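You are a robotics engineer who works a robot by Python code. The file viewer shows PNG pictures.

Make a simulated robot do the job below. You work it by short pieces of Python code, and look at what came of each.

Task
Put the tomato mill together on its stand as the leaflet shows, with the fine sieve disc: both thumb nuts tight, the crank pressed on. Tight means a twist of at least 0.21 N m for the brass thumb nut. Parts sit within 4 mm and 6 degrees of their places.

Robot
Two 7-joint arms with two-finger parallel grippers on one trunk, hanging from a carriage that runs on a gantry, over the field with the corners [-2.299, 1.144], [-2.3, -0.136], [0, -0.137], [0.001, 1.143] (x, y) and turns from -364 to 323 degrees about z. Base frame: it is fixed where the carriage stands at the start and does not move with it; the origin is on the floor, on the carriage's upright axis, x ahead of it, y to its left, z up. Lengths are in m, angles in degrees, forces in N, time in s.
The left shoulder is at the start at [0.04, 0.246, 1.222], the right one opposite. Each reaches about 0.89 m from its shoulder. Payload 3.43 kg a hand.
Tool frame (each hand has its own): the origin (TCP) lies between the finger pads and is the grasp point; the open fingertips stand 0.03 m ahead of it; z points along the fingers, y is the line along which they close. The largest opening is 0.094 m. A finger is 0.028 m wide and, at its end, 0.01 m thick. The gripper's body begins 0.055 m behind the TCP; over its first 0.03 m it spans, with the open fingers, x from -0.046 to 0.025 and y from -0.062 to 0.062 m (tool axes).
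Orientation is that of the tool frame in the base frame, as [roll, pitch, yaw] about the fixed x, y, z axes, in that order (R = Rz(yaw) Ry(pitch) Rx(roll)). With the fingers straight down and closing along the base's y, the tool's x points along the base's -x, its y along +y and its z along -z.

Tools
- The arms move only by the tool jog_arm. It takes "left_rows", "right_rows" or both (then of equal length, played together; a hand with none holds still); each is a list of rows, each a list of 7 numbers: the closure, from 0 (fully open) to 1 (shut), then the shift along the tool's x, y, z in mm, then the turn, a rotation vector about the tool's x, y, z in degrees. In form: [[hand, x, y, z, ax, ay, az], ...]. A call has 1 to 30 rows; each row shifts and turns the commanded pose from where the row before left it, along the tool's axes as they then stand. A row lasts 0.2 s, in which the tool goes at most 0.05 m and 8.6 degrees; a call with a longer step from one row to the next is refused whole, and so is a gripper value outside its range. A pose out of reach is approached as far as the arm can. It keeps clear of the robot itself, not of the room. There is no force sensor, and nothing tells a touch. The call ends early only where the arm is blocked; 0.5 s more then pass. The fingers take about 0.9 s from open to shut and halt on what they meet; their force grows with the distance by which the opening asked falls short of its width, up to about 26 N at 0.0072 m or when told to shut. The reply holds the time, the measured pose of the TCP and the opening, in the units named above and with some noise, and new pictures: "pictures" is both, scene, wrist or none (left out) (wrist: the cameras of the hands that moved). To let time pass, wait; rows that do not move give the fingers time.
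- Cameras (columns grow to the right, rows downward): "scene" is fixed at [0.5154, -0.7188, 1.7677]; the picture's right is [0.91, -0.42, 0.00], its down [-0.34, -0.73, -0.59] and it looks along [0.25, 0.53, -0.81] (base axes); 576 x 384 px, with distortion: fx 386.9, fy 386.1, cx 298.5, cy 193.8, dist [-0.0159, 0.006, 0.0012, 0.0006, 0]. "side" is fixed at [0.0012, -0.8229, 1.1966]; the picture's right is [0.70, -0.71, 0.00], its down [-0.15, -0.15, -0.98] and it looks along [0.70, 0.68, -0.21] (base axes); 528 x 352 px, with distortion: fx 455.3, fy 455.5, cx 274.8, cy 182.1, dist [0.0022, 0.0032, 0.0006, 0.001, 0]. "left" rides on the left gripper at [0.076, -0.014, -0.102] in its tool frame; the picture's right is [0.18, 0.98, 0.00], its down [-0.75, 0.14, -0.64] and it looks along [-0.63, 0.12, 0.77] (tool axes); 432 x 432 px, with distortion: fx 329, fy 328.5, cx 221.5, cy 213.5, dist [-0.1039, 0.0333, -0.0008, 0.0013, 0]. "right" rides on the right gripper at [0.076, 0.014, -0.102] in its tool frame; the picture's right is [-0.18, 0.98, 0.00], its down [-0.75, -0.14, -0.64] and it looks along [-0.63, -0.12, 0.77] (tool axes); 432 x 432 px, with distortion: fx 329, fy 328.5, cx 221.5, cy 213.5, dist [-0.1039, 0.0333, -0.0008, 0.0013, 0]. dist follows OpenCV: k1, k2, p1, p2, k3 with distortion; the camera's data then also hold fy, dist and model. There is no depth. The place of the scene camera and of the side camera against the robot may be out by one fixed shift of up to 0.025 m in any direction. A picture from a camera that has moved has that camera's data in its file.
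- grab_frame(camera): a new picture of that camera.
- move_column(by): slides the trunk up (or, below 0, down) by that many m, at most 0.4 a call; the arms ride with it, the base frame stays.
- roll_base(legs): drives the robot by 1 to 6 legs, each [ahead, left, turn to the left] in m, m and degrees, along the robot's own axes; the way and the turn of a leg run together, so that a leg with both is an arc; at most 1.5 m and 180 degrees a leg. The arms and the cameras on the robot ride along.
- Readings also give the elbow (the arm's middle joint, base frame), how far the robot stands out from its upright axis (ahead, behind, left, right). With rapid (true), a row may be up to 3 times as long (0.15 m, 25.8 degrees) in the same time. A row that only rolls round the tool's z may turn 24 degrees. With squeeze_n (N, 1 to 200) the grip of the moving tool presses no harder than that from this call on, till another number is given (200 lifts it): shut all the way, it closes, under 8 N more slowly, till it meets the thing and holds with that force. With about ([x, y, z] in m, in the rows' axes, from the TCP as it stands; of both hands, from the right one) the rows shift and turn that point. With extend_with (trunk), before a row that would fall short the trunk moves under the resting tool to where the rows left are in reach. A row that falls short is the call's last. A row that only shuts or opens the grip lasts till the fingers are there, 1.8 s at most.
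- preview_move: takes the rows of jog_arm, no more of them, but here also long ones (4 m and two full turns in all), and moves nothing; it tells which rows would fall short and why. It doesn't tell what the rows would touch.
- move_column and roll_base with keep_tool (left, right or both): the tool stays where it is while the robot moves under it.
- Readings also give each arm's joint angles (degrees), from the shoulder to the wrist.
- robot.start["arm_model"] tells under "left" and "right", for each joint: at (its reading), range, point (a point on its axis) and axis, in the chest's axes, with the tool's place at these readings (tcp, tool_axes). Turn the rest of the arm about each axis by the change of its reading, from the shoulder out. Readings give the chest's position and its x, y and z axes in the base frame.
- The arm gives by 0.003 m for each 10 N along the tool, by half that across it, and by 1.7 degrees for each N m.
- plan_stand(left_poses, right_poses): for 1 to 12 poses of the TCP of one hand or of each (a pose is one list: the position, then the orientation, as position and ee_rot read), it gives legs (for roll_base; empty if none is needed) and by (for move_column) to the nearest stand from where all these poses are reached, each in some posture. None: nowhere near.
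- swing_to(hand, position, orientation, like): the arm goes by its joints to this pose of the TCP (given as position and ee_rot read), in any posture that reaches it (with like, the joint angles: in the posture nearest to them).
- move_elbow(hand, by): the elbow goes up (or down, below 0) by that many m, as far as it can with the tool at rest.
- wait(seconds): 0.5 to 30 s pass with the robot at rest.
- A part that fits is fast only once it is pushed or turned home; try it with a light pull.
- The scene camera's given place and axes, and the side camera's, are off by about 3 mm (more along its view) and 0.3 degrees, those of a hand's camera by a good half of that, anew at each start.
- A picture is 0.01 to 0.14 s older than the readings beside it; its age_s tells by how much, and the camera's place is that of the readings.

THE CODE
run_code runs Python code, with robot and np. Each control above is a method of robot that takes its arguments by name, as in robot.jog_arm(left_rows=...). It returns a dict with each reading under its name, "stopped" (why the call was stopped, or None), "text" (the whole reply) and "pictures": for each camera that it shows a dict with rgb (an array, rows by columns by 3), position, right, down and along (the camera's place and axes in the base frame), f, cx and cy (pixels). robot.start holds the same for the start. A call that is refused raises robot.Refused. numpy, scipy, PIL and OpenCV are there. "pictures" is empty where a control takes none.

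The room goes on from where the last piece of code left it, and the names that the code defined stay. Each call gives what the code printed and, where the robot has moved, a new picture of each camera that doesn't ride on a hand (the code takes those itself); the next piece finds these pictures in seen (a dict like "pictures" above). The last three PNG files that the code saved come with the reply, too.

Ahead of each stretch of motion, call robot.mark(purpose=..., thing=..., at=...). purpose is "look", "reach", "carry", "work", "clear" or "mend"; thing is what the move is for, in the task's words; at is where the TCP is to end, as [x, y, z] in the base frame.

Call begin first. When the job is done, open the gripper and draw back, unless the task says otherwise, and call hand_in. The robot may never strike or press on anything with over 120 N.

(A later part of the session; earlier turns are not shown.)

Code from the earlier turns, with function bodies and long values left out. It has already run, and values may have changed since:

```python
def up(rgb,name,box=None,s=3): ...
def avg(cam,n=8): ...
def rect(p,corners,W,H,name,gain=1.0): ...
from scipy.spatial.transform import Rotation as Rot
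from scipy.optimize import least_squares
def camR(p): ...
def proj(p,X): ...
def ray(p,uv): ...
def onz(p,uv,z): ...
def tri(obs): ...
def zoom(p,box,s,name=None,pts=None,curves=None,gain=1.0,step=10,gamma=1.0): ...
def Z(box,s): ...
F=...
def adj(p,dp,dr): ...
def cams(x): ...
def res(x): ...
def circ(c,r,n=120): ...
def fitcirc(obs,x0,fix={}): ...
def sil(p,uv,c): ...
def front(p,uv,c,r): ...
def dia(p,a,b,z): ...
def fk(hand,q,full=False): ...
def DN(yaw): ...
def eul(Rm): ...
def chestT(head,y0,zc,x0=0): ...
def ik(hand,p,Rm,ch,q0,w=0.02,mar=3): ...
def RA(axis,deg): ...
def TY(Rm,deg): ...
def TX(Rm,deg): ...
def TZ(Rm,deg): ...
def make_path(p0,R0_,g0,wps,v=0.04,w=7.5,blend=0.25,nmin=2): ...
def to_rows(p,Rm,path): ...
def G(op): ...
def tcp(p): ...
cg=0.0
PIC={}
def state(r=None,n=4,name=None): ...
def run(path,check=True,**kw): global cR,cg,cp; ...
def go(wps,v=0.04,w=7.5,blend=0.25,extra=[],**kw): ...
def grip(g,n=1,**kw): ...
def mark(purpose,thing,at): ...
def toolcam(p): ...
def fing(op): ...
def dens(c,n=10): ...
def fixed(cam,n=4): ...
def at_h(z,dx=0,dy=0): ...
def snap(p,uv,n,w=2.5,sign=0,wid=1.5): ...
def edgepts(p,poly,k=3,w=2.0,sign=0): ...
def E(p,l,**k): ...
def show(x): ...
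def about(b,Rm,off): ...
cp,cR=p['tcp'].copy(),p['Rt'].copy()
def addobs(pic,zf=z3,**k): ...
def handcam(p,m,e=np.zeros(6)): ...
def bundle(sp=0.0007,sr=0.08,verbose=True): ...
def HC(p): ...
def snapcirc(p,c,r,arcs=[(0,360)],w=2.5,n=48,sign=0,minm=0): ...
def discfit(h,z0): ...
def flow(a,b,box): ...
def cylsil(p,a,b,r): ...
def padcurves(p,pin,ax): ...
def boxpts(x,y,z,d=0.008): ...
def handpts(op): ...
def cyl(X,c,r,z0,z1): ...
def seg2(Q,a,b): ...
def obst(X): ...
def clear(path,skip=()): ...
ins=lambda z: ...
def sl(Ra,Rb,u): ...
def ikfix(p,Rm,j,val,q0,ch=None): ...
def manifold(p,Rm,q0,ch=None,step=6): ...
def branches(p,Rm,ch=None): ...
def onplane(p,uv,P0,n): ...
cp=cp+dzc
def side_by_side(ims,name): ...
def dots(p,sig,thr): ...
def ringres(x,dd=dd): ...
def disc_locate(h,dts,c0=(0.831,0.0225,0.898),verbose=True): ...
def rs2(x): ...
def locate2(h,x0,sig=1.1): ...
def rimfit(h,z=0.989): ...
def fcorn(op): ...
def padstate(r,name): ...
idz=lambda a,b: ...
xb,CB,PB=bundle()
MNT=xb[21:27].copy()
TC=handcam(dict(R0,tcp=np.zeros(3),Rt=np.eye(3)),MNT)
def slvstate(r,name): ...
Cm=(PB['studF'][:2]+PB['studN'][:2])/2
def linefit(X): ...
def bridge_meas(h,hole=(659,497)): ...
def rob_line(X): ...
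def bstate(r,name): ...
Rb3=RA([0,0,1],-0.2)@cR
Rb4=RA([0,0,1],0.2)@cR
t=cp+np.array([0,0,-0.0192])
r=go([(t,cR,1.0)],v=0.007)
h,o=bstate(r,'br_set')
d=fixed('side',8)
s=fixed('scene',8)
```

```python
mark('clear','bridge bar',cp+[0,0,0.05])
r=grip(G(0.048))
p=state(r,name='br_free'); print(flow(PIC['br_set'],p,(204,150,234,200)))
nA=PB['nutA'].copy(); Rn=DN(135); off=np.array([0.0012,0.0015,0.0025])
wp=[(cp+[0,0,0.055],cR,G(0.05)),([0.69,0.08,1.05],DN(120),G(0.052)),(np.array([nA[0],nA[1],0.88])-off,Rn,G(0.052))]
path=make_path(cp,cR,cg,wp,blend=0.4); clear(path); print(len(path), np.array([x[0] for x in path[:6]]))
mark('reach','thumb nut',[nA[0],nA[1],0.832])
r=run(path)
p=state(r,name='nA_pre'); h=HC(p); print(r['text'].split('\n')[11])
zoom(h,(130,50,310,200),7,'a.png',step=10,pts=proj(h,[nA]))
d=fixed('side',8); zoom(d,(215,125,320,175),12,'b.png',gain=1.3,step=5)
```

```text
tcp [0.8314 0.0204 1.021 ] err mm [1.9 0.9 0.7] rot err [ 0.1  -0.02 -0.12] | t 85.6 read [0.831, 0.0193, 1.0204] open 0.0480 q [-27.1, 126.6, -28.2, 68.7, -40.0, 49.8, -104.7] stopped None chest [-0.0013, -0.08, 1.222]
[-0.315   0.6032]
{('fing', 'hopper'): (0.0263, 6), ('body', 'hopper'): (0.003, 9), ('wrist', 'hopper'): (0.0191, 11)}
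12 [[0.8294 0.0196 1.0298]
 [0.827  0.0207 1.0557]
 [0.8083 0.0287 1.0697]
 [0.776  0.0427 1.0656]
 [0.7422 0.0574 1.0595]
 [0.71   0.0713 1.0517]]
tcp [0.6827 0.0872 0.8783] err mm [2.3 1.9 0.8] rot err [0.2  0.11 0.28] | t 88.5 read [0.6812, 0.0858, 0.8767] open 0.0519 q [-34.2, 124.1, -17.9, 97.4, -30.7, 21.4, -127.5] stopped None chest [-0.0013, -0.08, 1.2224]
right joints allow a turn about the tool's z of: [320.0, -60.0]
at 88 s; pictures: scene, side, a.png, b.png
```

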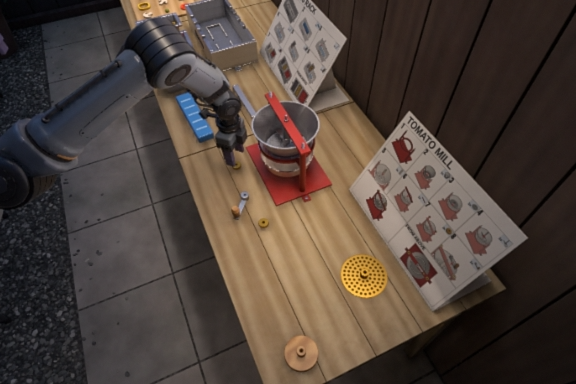

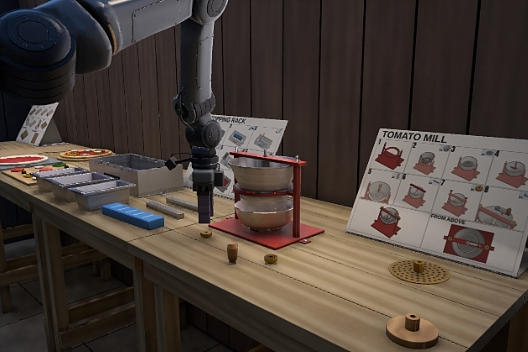

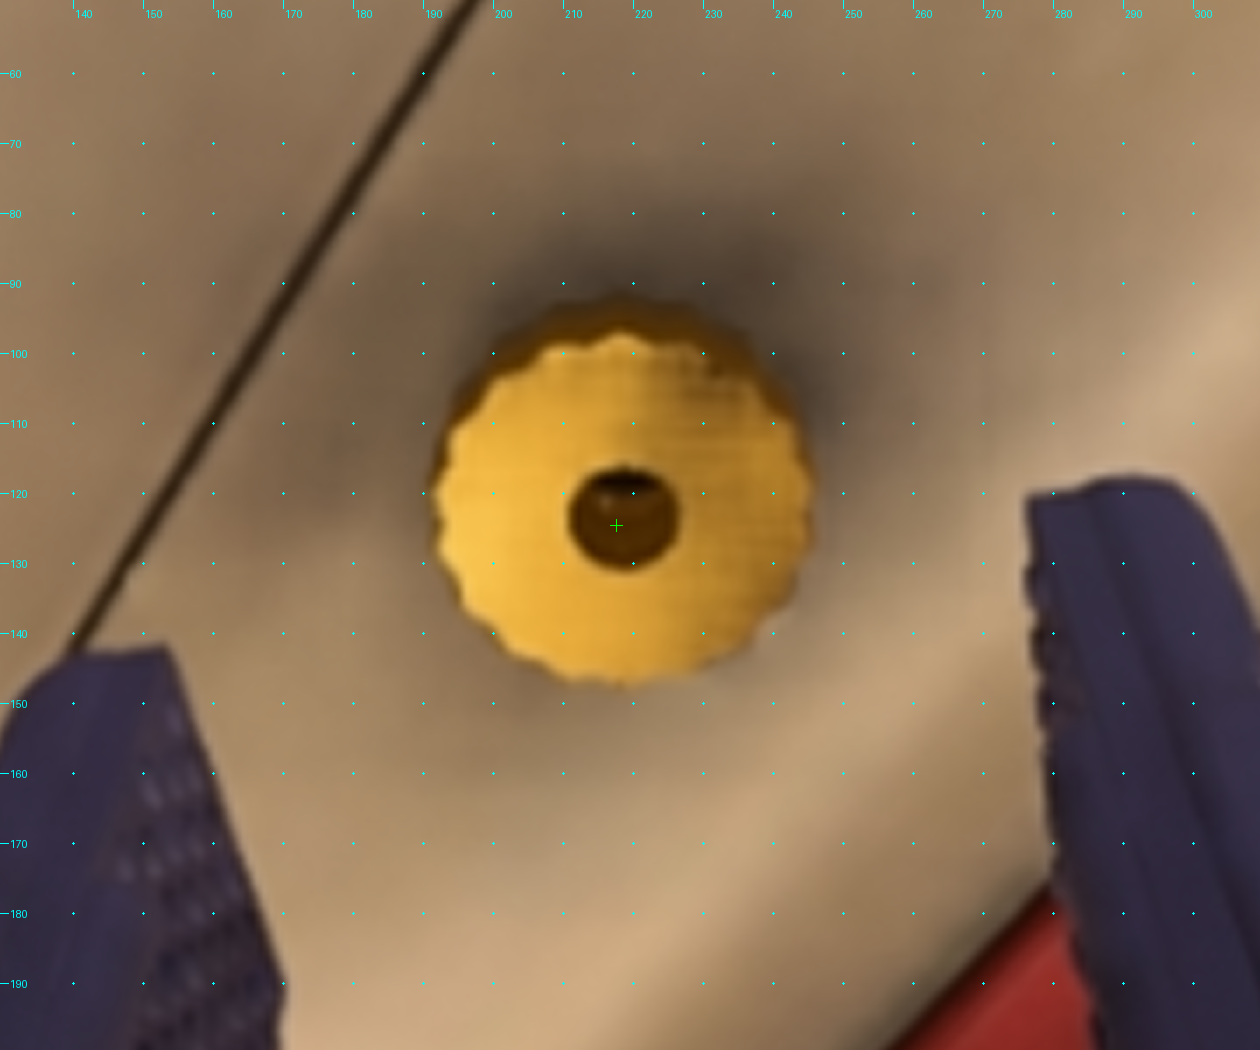

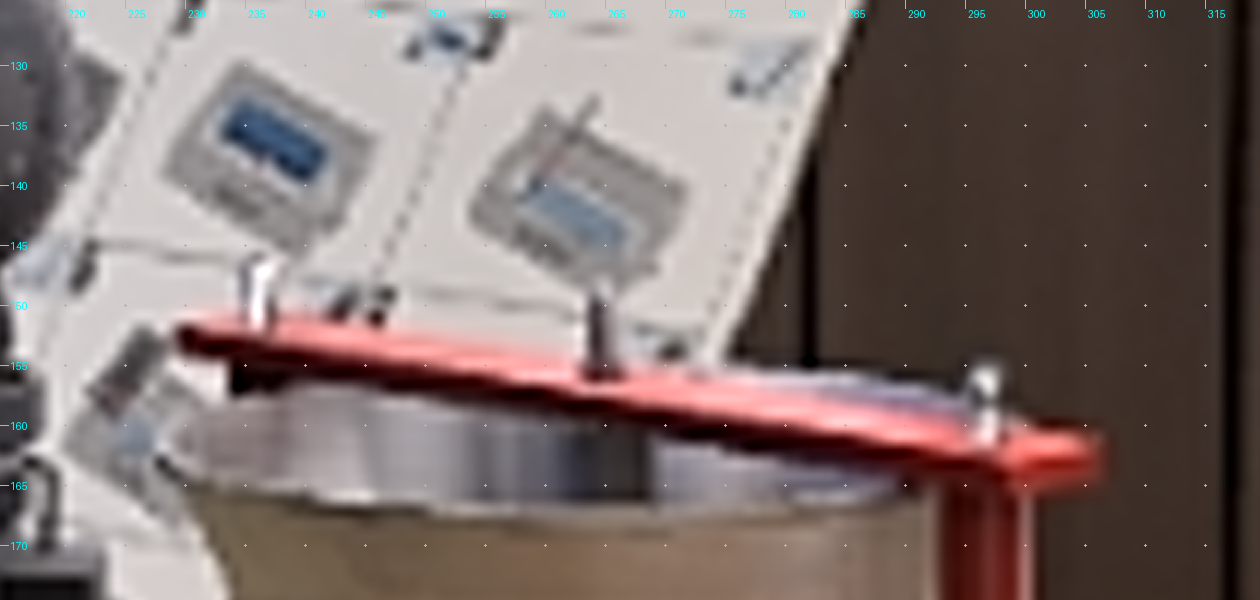

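```python
def handpts(op):
    f=[boxpts((-.014,.014),sorted((s*op/2,s*(op/2+0.011))),(0,0.03)) for s in (1,-1)]+[boxpts((-.015,.015),sorted((s*op/2,s*(op/2+0.017))),(-0.055,0)) for s in (1,-1)]
    t=np.linspace(0,2*np.pi,24)
    w=np.vstack([np.c_[0.048*np.cos(t),0.048*np.sin(t),np.full(24,z)] for z in np.linspace(-0.24,-0.11,8)])
    return dict(fing=np.vstack(f),body=np.vstack([boxpts((-.025,.025),(-.062,.062),(-.11,-.055)),boxpts((-.046,-.025),(-.02,.02),(-.11,-.06))]),cam=boxpts((0.04,0.1),(0.0,0.03),(-0.13,-0.096)),wrist=w)
obst0=obst
def obst(X):
    o=obst0(X); dd=np.maximum(np.abs(X-[*Cm,0.995])-[0.014,0.131,0.004],0); o['bridge']=np.linalg.norm(dd,axis=1); o['shaft']=cyl(X,Cm,0.004,0.99,1.02); return o
h=HC(PIC['nA_pre']); zn=Z((130,50),7); nX=onz(h,zn(624,519),0.8133); print(nX, 'hole',dia(h,zn(568,519),zn(681,519),0.8133),'dia',dia(h,zn(432,505),zn(815,505),0.8133))
t=cp+np.array([nX[0],nX[1],0.8328])-h['tcp']
path=make_path(cp,cR,cg,[(t,Rn,G(0.044))],v=0.022); clear(path)
mark('reach','thumb nut',t)
r=run(path+[(t,Rn,1.0)])
p=state(r,name='nA_grip'); h=HC(p)
zoom(h,(130,90,310,240),7,'a.png',step=10,pts=proj(h,[nX]))
sF=PB['studF'].copy()
wp=[(t+[-0.008,0.004,0.215],Rn,1.0),(np.array([sF[0],sF[1],1.072])-off,Rn,1.0)]
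path=make_path(cp,cR,cg,wp,blend=0.3); clear(path); print(robot.preview_move(right_rows=to_rows(cp,cR,path))['text'])
```

```text
[0.6817 0.0875 0.8133] hole 0.008644823128766872 dia 0.029201790729065254
{('fing', 'table'): (0.0033, 4), ('body', 'hopper'): (0.0175, 0), ('body', 'ring'): (0.0289, 4), ('wrist', 'hopper'): (0.0196, 1)}
tcp [0.6795 0.0865 0.8349] err mm [0.2 0.8 2.9] rot err [ 0.02 -0.08  0.19] | t 90.9 read [0.6804, 0.0853, 0.832] open 0.0291 q [-44.5, 121.9, -12.0, 94.2, -28.2, 18.4, -127.0] stopped None chest [-0.0013, -0.08, 1.2224]
{('fing', 'table'): (0.0128, 0), ('fing', 'postF'): (0.0222, 10), ('body', 'hopper'): (0.0209, 1), ('wrist', 'hopper'): (0.0205, 0)}
every row is in reach
at 91 s; pictures: scene, side, a.png
```

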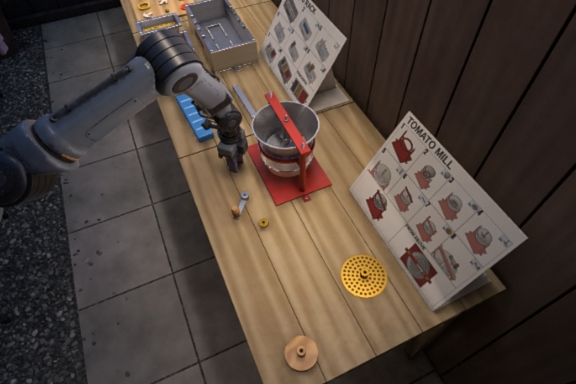

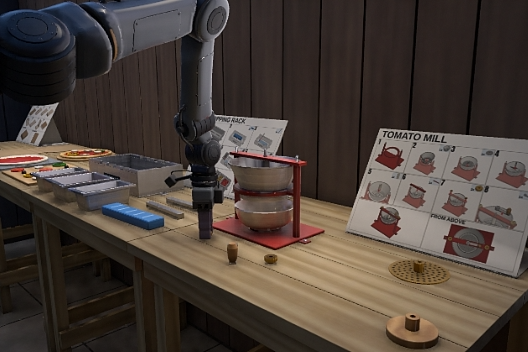

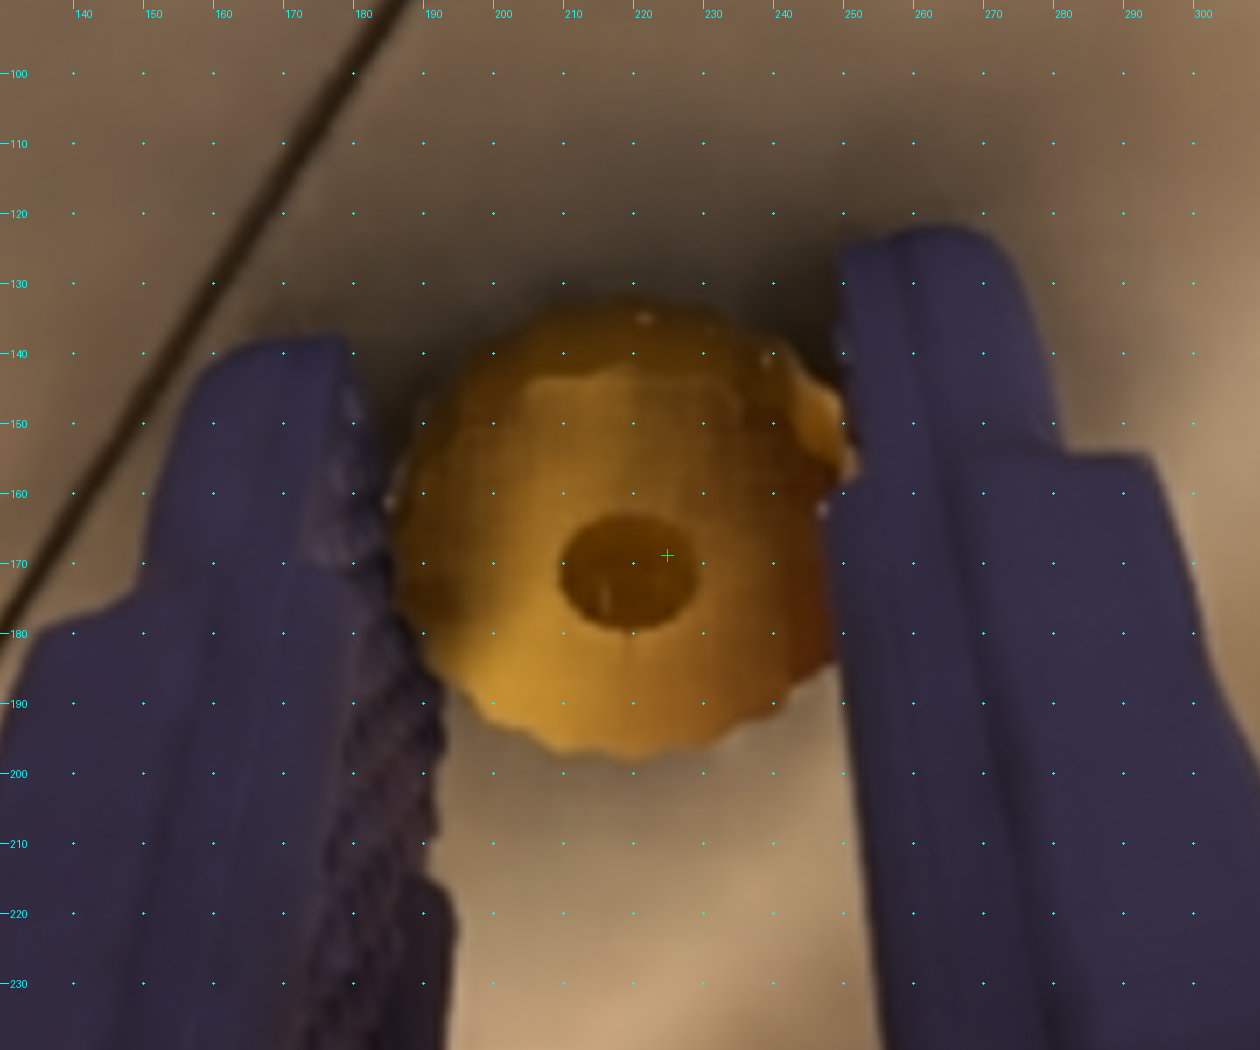

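```python
mark('carry','thumb nut',[sF[0],sF[1],1.045])
r=run(path)
p=state(r,name='nA_hover'); h=HC(p); print(r['text'].split('\n')[11])
zoom(h,(0,0,432,300),3,'a.png',step=20,pts=proj(h,[sF,[sF[0],sF[1],0.999]]))
zoom(h,(170,80,280,205),9,'b.png',step=5,gain=1.3)
d=fixed('side',8); zoom(d,(215,120,275,165),18,'c.png',gain=1.3,step=5)
```

```text
tcp [0.8308 0.1352 1.0717] err mm [1.2 2.2 2.2] rot err [ 0.03 -0.09  0.22] | t 93.8 read [0.8294, 0.1355, 1.0702] open 0.0291 q [-42.9, 136.6, -18.1, 56.6, -35.2, 62.4, -139.0] stopped None chest [-0.0014, -0.0801, 1.2218]
right joints allow a turn about the tool's z of: [350.0, -130.0]
at 94 s; pictures: scene, side, a.png, b.png, c.png
```

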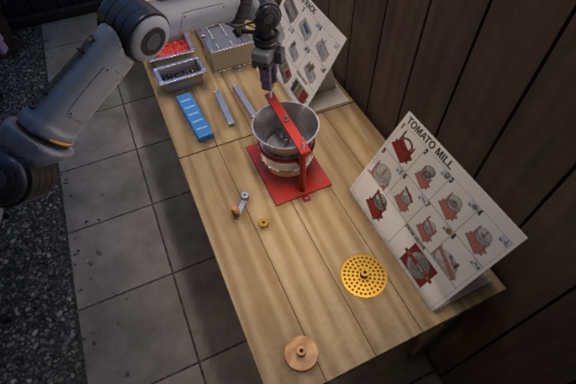

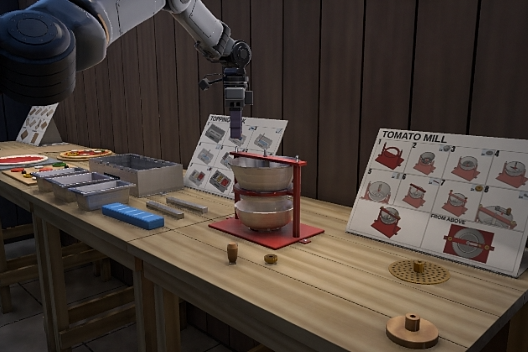

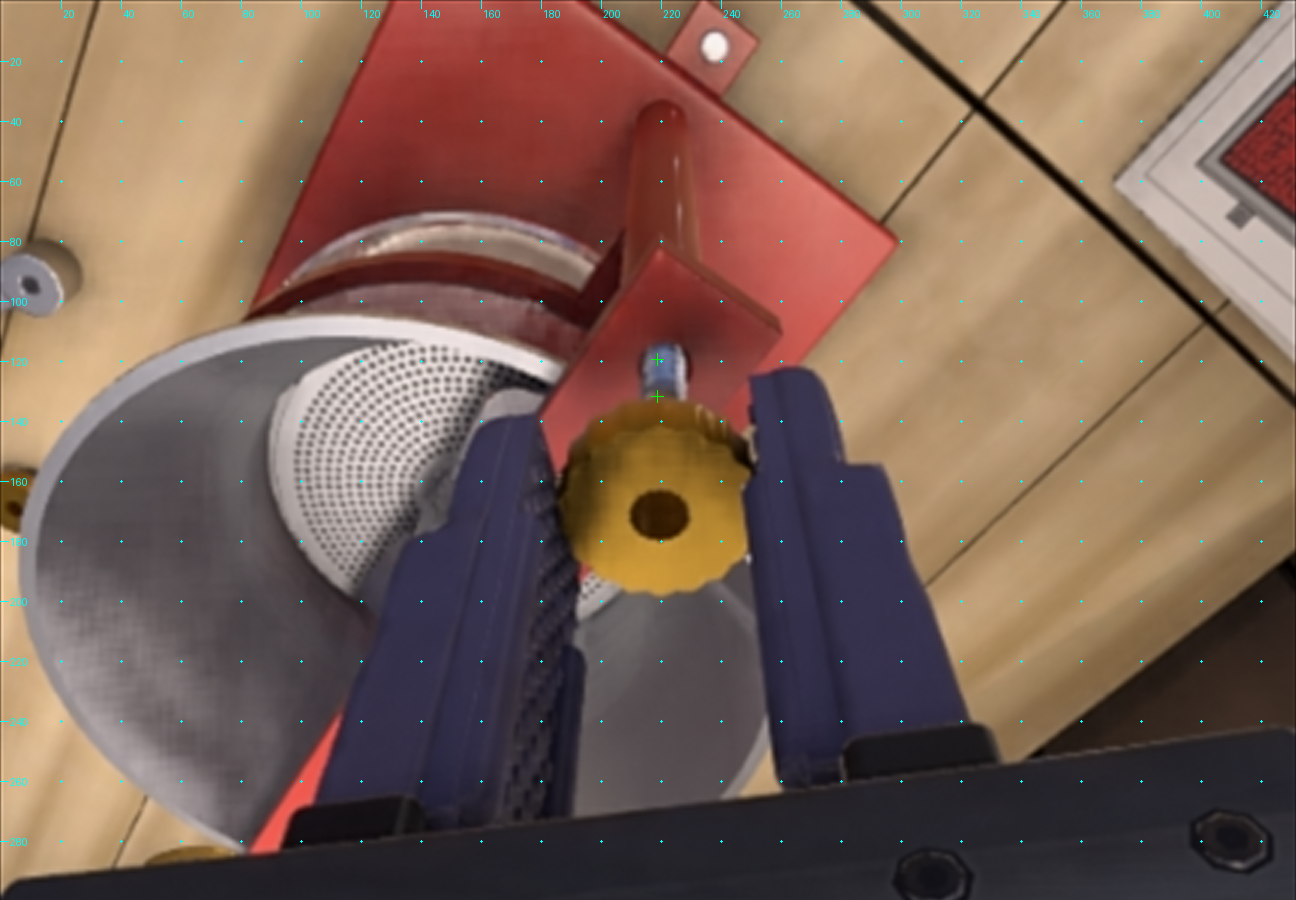

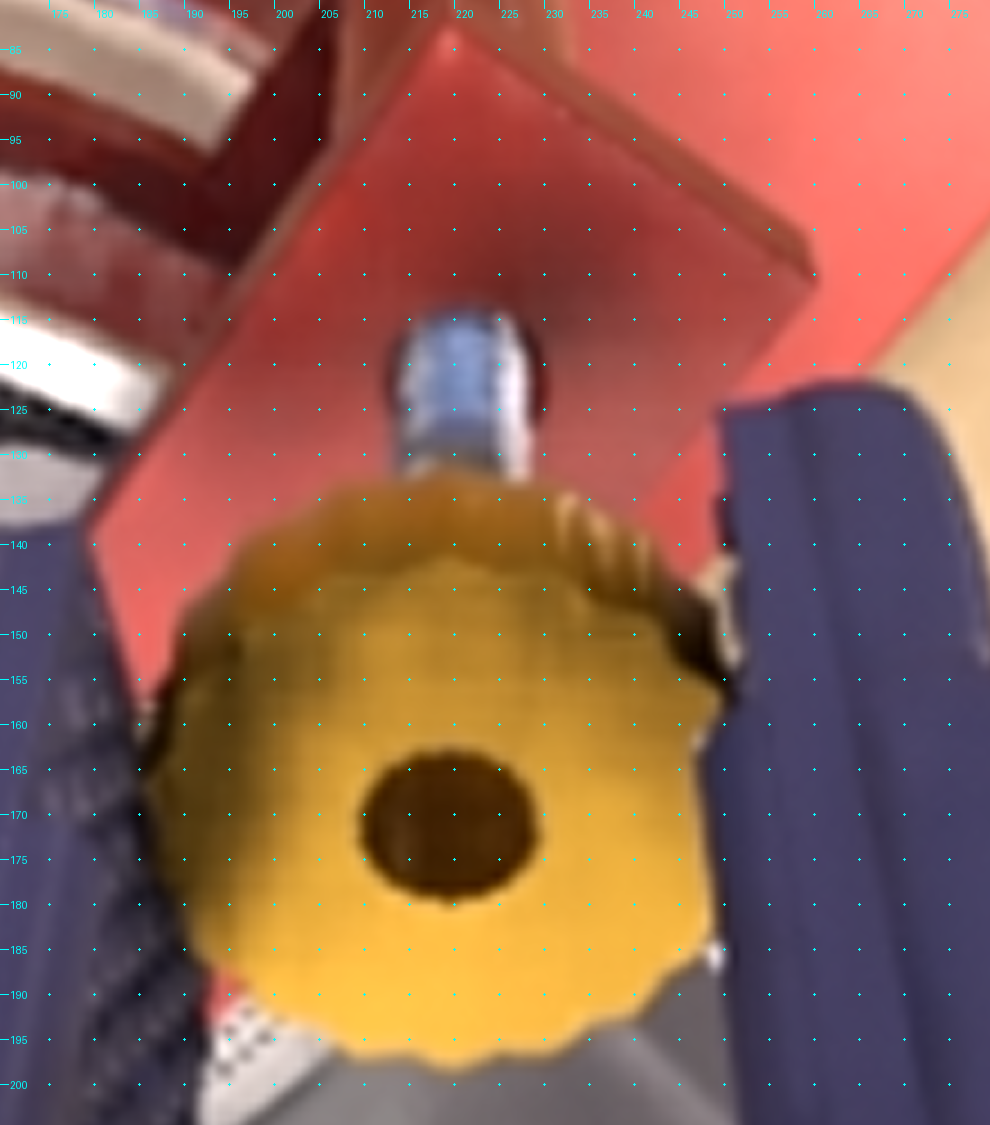

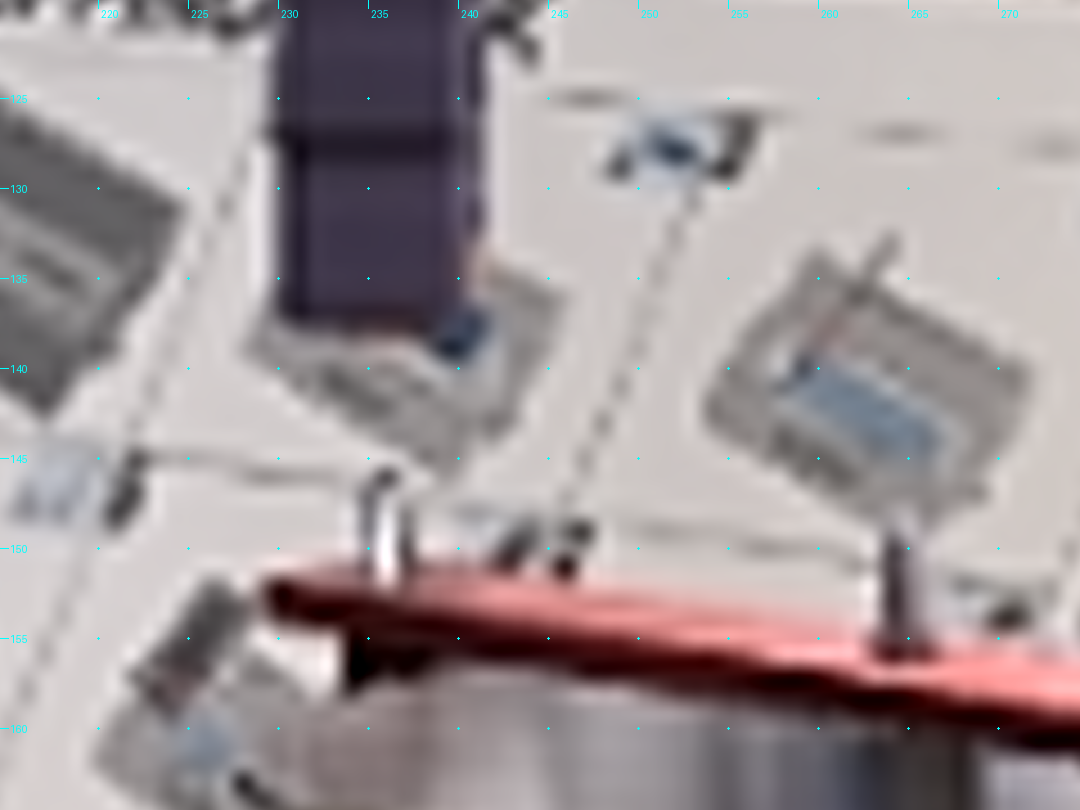

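```python
addobs('nA_hover',screwF=(714,46),x2=(979,104),crank=(30,285))
def fixpose(name,obs,extra=None):
    p=PIC[name]
    def rs(e):
        h=handcam(p,MNT,e); r_=[(proj(h,X)[0]-uv)/0.5 for X,uv in obs]
        return np.r_[np.concatenate(r_),e[:3]/0.001,e[3:]/np.radians(0.1),extra(h) if extra else []]
    s=least_squares(rs,np.zeros(6),x_scale=1e-3); print('pose corr',np.round(s.x[:3]*1000,1),np.round(np.degrees(s.x[3:]),2),np.round(s.fun[:2*len(obs)]*0.5,1)); return handcam(p,MNT,s.x)
sFb=np.array([0.8309,0.1344,0.999])
h=fixpose('nA_hover',[(PB[n],F[n]['nA_hover']) for n in ['screwF','x2','crank']])
print(proj(h,[sFb]),h['tcp'])
for hh in (h,HC(PIC['nA_hover'])):
    X=onz(hh,(220.9,121.3),0.999); nt=onplane(TC,(219.4,171.1),np.array([0,0,0.0205]),np.array([0,0,1.])); nb=hh['tcp']+hh['Rt']@(nt+[0,0,0.014])
    print('stud',X,'nut bottom',nb,'diff mm',(X-nb)*1000,'in tool',hh['Rt'].T@(X-nb)*1000, nt)
```

```text
pose corr [-39.6  -1.3 -14.3] [0.56 1.31 5.67] [ 36.1  38.  -58.2 -49.8  23.    8.6]
[[274.618  173.8598]] [0.7912 0.1339 1.0574]
stud [0.7872 0.1385 0.999 ] nut bottom [0.7909 0.1336 1.0229] diff mm [ -3.7494   4.9226 -23.9401] in tool [ 5.4663  1.6124 24.0611] [-0.0007 -0.0002  0.0205]
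stud [0.8322 0.1343 0.999 ] nut bottom [0.8312 0.1346 1.0372] diff mm [  0.9793  -0.3118 -38.2357] in tool [-0.8866  0.4122 38.2371] [-0.0007 -0.0002  0.0205]
at 94 s; pictures: none, as the robot has not moved
```

```python
del F['x2']['nA_hover']
h=fixpose('nA_hover',[(PB[n],F[n]['nA_hover']) for n in ['screwF','crank']]); X=onz(h,(220.9,121.3),0.999); print(X,X-h['tcp'])
h=HC(PIC['nA_hover']); X=onz(h,(220.9,121.3),0.999)
def corner_edges(h,c1,c2,c3):
    # c1-c2: the bar's end edge, c1-c3: its long edge (top face)
    e1=edgepts(h,np.linspace(c1,c2,5)[1:4]*1.0,k=4,w=1.5); e2=edgepts(h,np.linspace(c1,c3,5)[1:4]*1.0,k=4,w=1.5); return e1,e2
ref=[onz(h,q,0.999)-X for q in [(219.3,83),(260.3,110.7)]]; print(ref)
t=cp+np.array([0.0009,-0.0003,-0.0195])
r=go([(t,Rn,1.0)],v=0.008)
p=state(r,name='nA_h2'); h=HC(p)
zoom(h,(170,80,290,205),9,'b.png',step=5,gain=1.3,pts=proj(h,[X+q for q in ref]))
d=fixed('side',8); zoom(d,(215,120,275,165),14,'c.png',gain=1.3,step=5)
```

```text
pose corr [ 0.4  0.  -0.4] [ 0.02 -0.03 -0.03] [-0.   0.2  0.1 -0.3]
[0.8325 0.1345 0.999 ] [ 0.0014 -0.0008 -0.0723]
[array([-0.0129,  0.0172,  0.    ]), array([0.0141, 0.0175, 0.    ])]
tcp [0.8298 0.1343 1.0519] err mm [-0.6  1.5  1.9] rot err [ 0.09 -0.09  0.19] | t 95.1 read [0.8312, 0.1333, 1.0503] open 0.0291 q [-44.6, 135.4, -17.0, 56.7, -34.0, 60.6, -138.1] stopped None chest [-0.0014, -0.0801, 1.2218]
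at 95 s; pictures: scene, side, b.png, c.png
```

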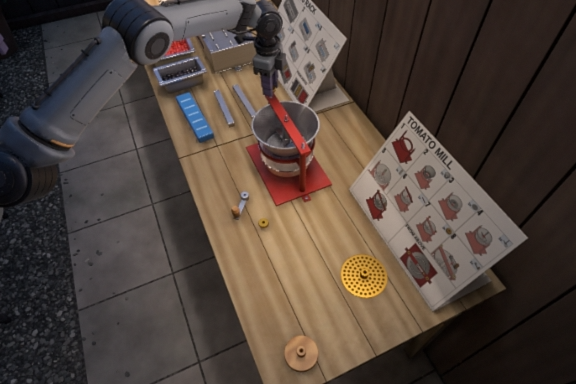

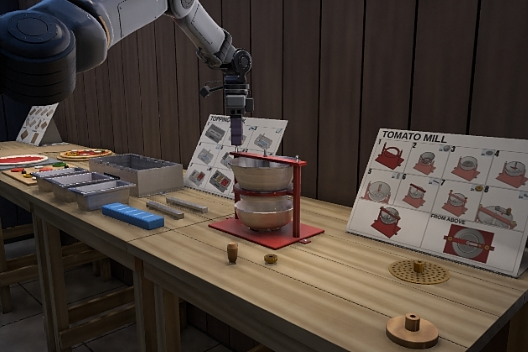

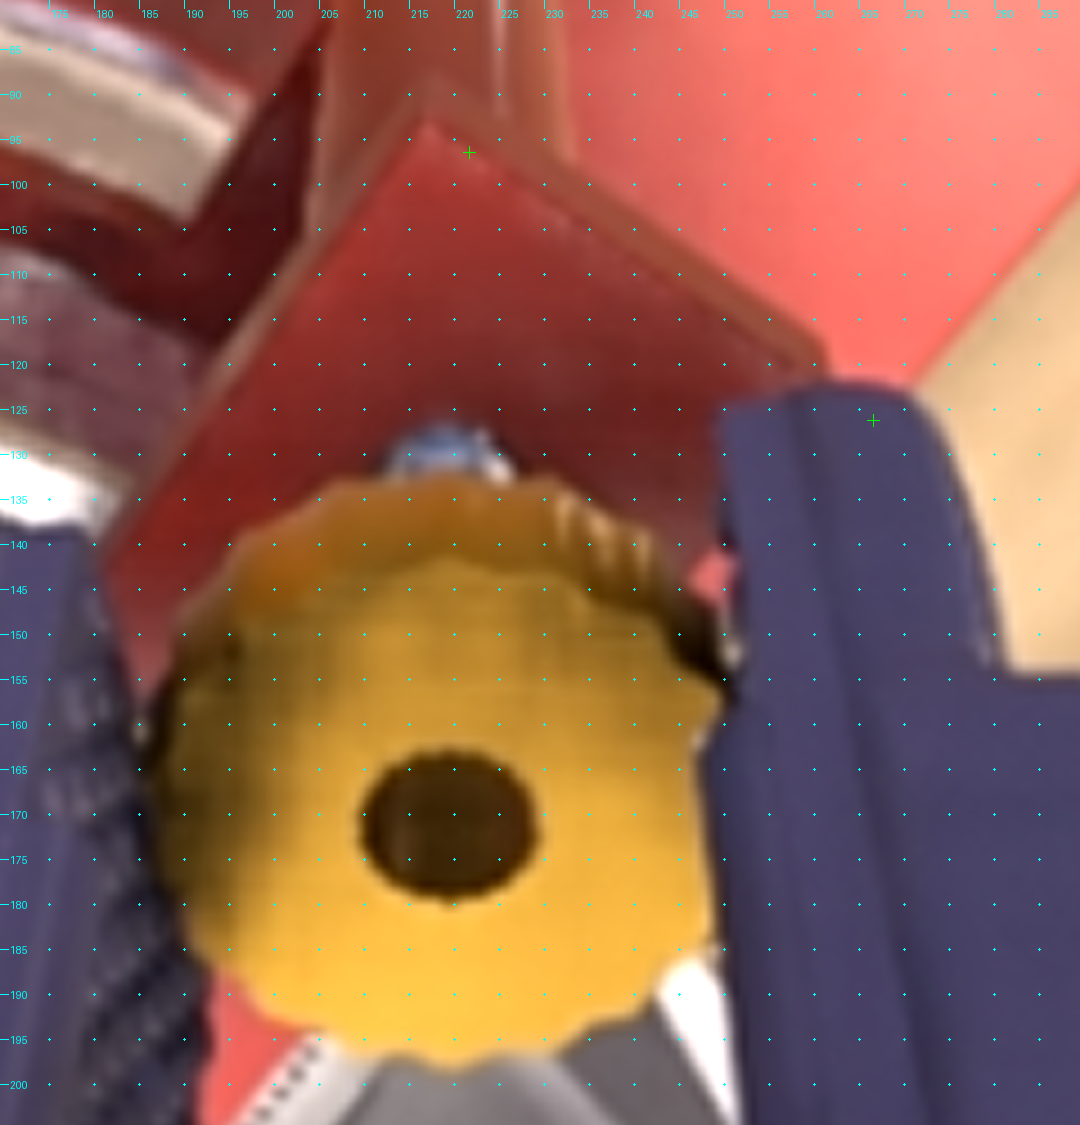

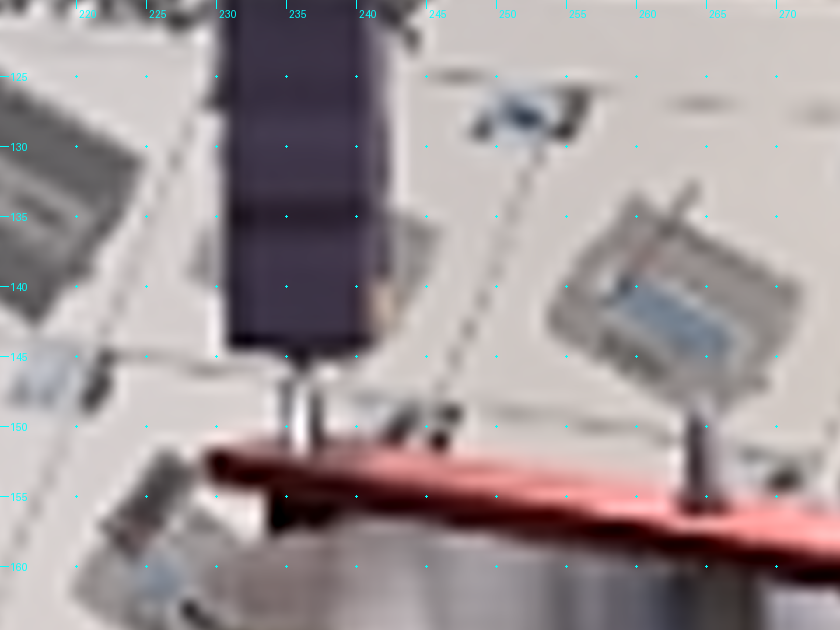

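```python
h=HC(PIC['nA_h2']); nb=h['tcp']+h['Rt']@(nt+[0,0,0.014])
for dz in (0,0.001):
    X2=onz(h,(217.2,92.9),0.999+dz)-ref[0]; X3=onz(h,(218.9,126.5+8.0),0.999+dz); print((X2-nb)*1000,(X3-nb)*1000)
print(fixpose('nA_h2',[(X+ref[0],(217.2,92.9))])['tcp'])
```

```text
[ -0.8452   0.7864 -18.3675] [ -0.9257   0.6815 -18.3675]
[ -1.0422   1.0898 -17.3675] [ -1.2069   1.0982 -17.3675]
pose corr [ 2.5 -0.1  0.5] [ 0.   -0.02 -0.01] [0.2 0.2]
[0.8323 0.1342 1.0524]
at 95 s; pictures: none, as the robot has not moved
```

```python
t=cp+np.array([-0.0008,0.0008,-0.008])
r=run([(cp+[-0.0008,0.0008,-0.0015],Rn,1.0),(cp+[-0.0008,0.0008,-0.005],Rn,1.0),(t,Rn,1.0)])
p=state(r,name='nA_h3'); h=HC(p)
d=fixed('side',8)
side_by_side([zoom(h,(170,80,290,205),7,None,step=5,gain=1.3),zoom(d,(215,120,275,165),12,None,gain=1.3,step=5)],'a.png')
```

```text
tcp [0.8291 0.1348 1.0435] err mm [-0.5  1.2  1.5] rot err [-0.08 -0.13  0.16] | t 96.0 read [0.8285, 0.1345, 1.0433] open 0.0291 q [-45.0, 135.0, -16.4, 57.4, -33.7, 59.6, -137.6] stopped None chest [-0.0014, -0.08, 1.2218]
at 96 s; pictures: scene, side, a.png
```

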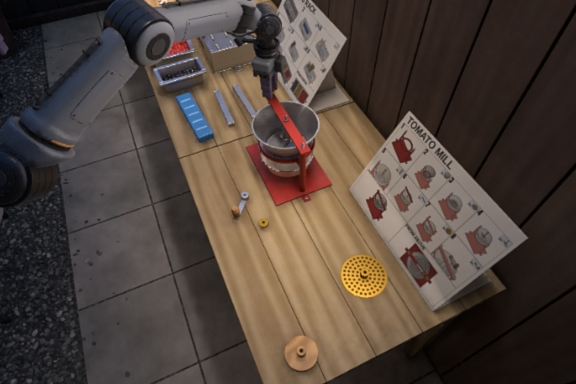

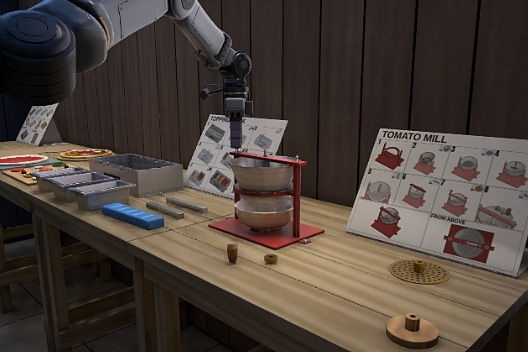

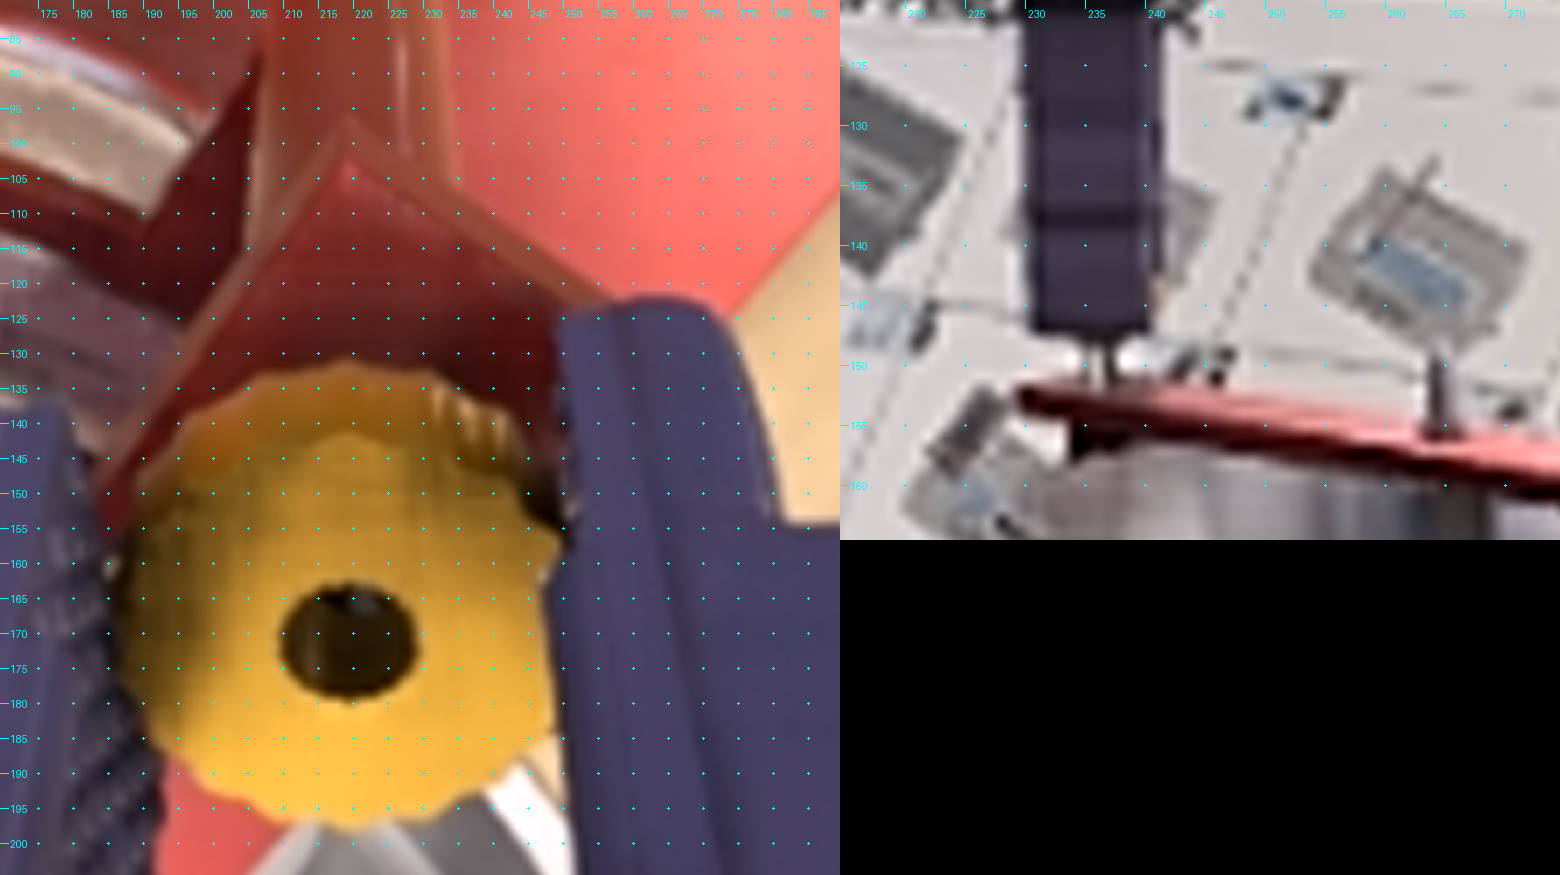

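```python
t=cp+np.array([0,0,-0.006])
r=run([(cp+[0,0,-0.003],Rn,1.0),(t,Rn,1.0)])
p=state(r,name='nA_h4'); h=HC(p); print(r['text'].split('\n')[11])
d=fixed('side',8)
side_by_side([zoom(h,(170,80,290,205),7,None,step=5,gain=1.3),zoom(d,(215,120,275,165),12,None,gain=1.3,step=5)],'a.png')
```

```text
tcp [0.83   0.1349 1.04  ] err mm [0.3 1.3 4. ] rot err [0.1  0.05 0.25] | t 96.6 read [0.8304, 0.1339, 1.0391] open 0.0291 q [-45.9, 134.7, -16.0, 56.9, -33.2, 59.5, -137.3] stopped None chest [-0.0017, -0.0803, 1.2219]
right joints allow a turn about the tool's z of: [350.0, -120.0]
at 97 s; pictures: scene, side, a.png
```

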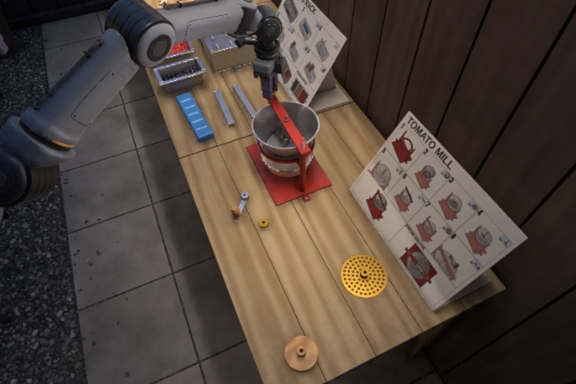

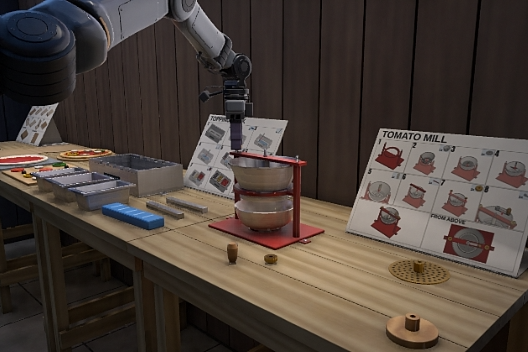

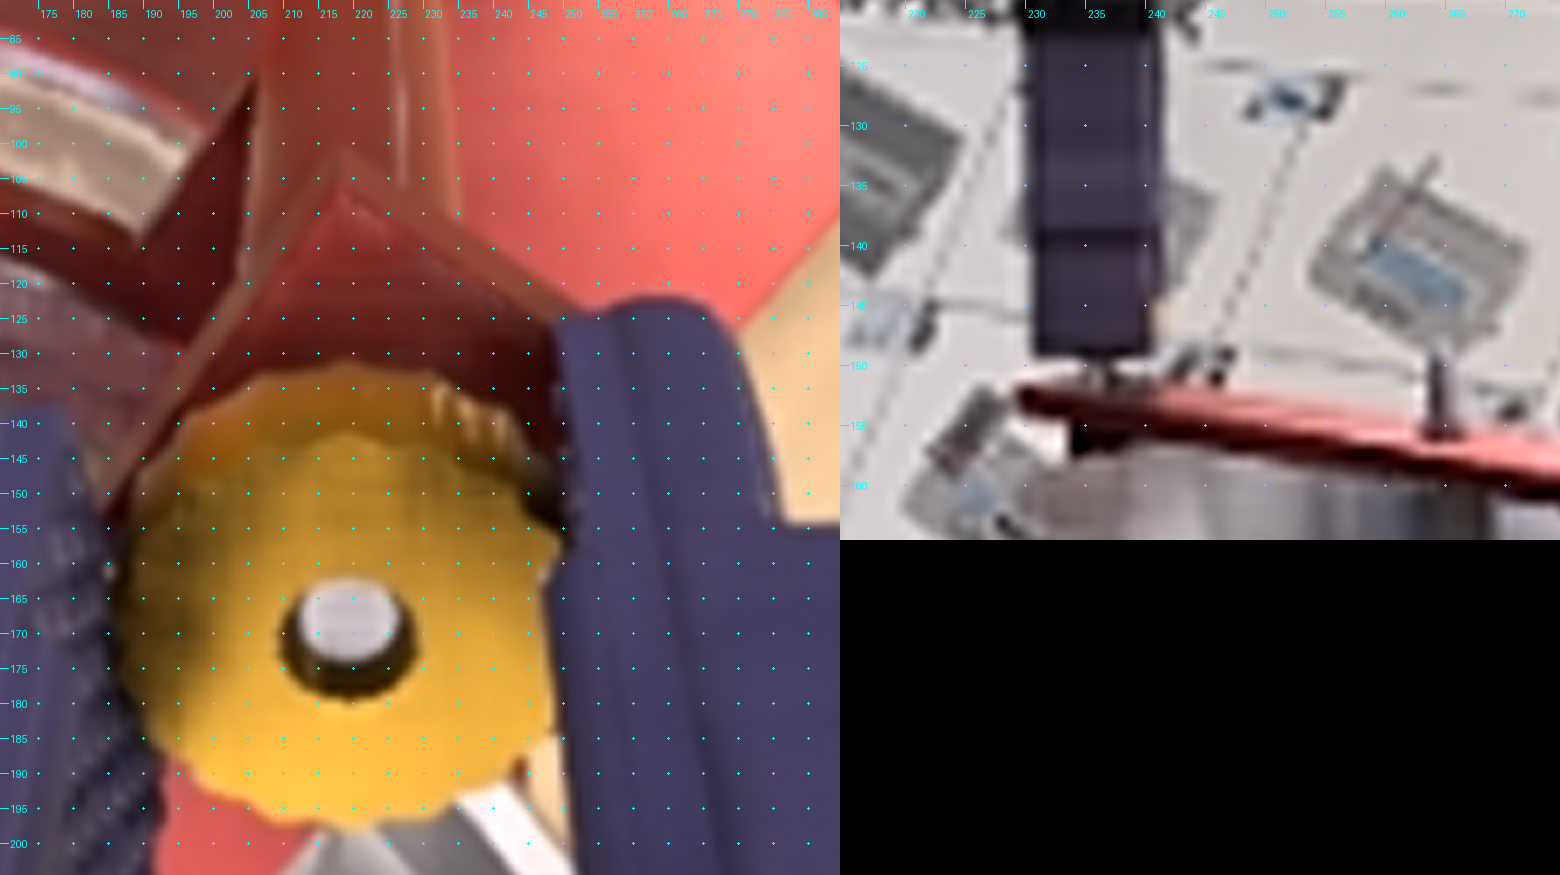

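```python
def roll_rows(total,g,mx=23.5):
    n=int(np.ceil(abs(total)/mx))+1; w=np.ones(n); w[0]=w[-1]=0.5
    return [[g,0,0,0,0,0,float(x)] for x in total*w/w.sum()]
def rows_run(rows,check=True,**kw):
    global cp,cR,cg
    if check:
        t=robot.preview_move(right_rows=rows)['text']
        if 'every row is in reach' not in t: print('PREVIEW:',t); raise RuntimeError('not in reach')
    r=robot.jog_arm(right_rows=rows,**kw)
    for w in rows:
        cp=cp+cR@np.array(w[1:4])/1000; cR=cR@Rot.from_rotvec(w[4:7],degrees=True).as_matrix(); cg=w[0]
    if r['stopped']: print('STOPPED',r['text'])
    return r
def yaw_err(r): 
    Rm=Rot.from_euler('xyz',r['right_ee_rot'],degrees=True).as_matrix(); return Rot.from_matrix(Rm@cR.T).as_rotvec(degrees=True)[2]
def nutview(p,ref=None):
    h=HC(p); ims=[zoom(h,(170,110,280,215),7,None,step=10,gain=1.3)]
    if ref is not None: ims=[zoom(ref,(170,110,280,215),7,None,step=10,gain=1.3)]+ims
    side_by_side(ims,'a.png')
mark('work','thumb nut',cp)
r=rows_run(roll_rows(290,1.0),squeeze_n=14)
p=state(r,name='nA_s1'); print('yaw err',yaw_err(r), r['text'].split('\n')[11])
nutview(p,PIC['nA_h4'])
d=fixed('side',8); zoom(d,(215,120,275,165),12,'b.png',gain=1.3,step=5)
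```

```text
tcp [0.8291 0.135  1.0381] err mm [-0.6  1.5  2.1] rot err [-0.09  0.34 -0.1 ] | t 99.8 read [0.83, 0.1346, 1.0361] open 0.0291 q [-55.7, 129.4, 7.8, 42.5, -65.8, 53.4, 125.5] stopped None chest [-0.0009, -0.0792, 1.2211]
yaw err -0.0999995938430696 right joints allow a turn about the tool's z of: [60.0, -360.0]
at 100 s; pictures: scene, side, a.png, b.png
```

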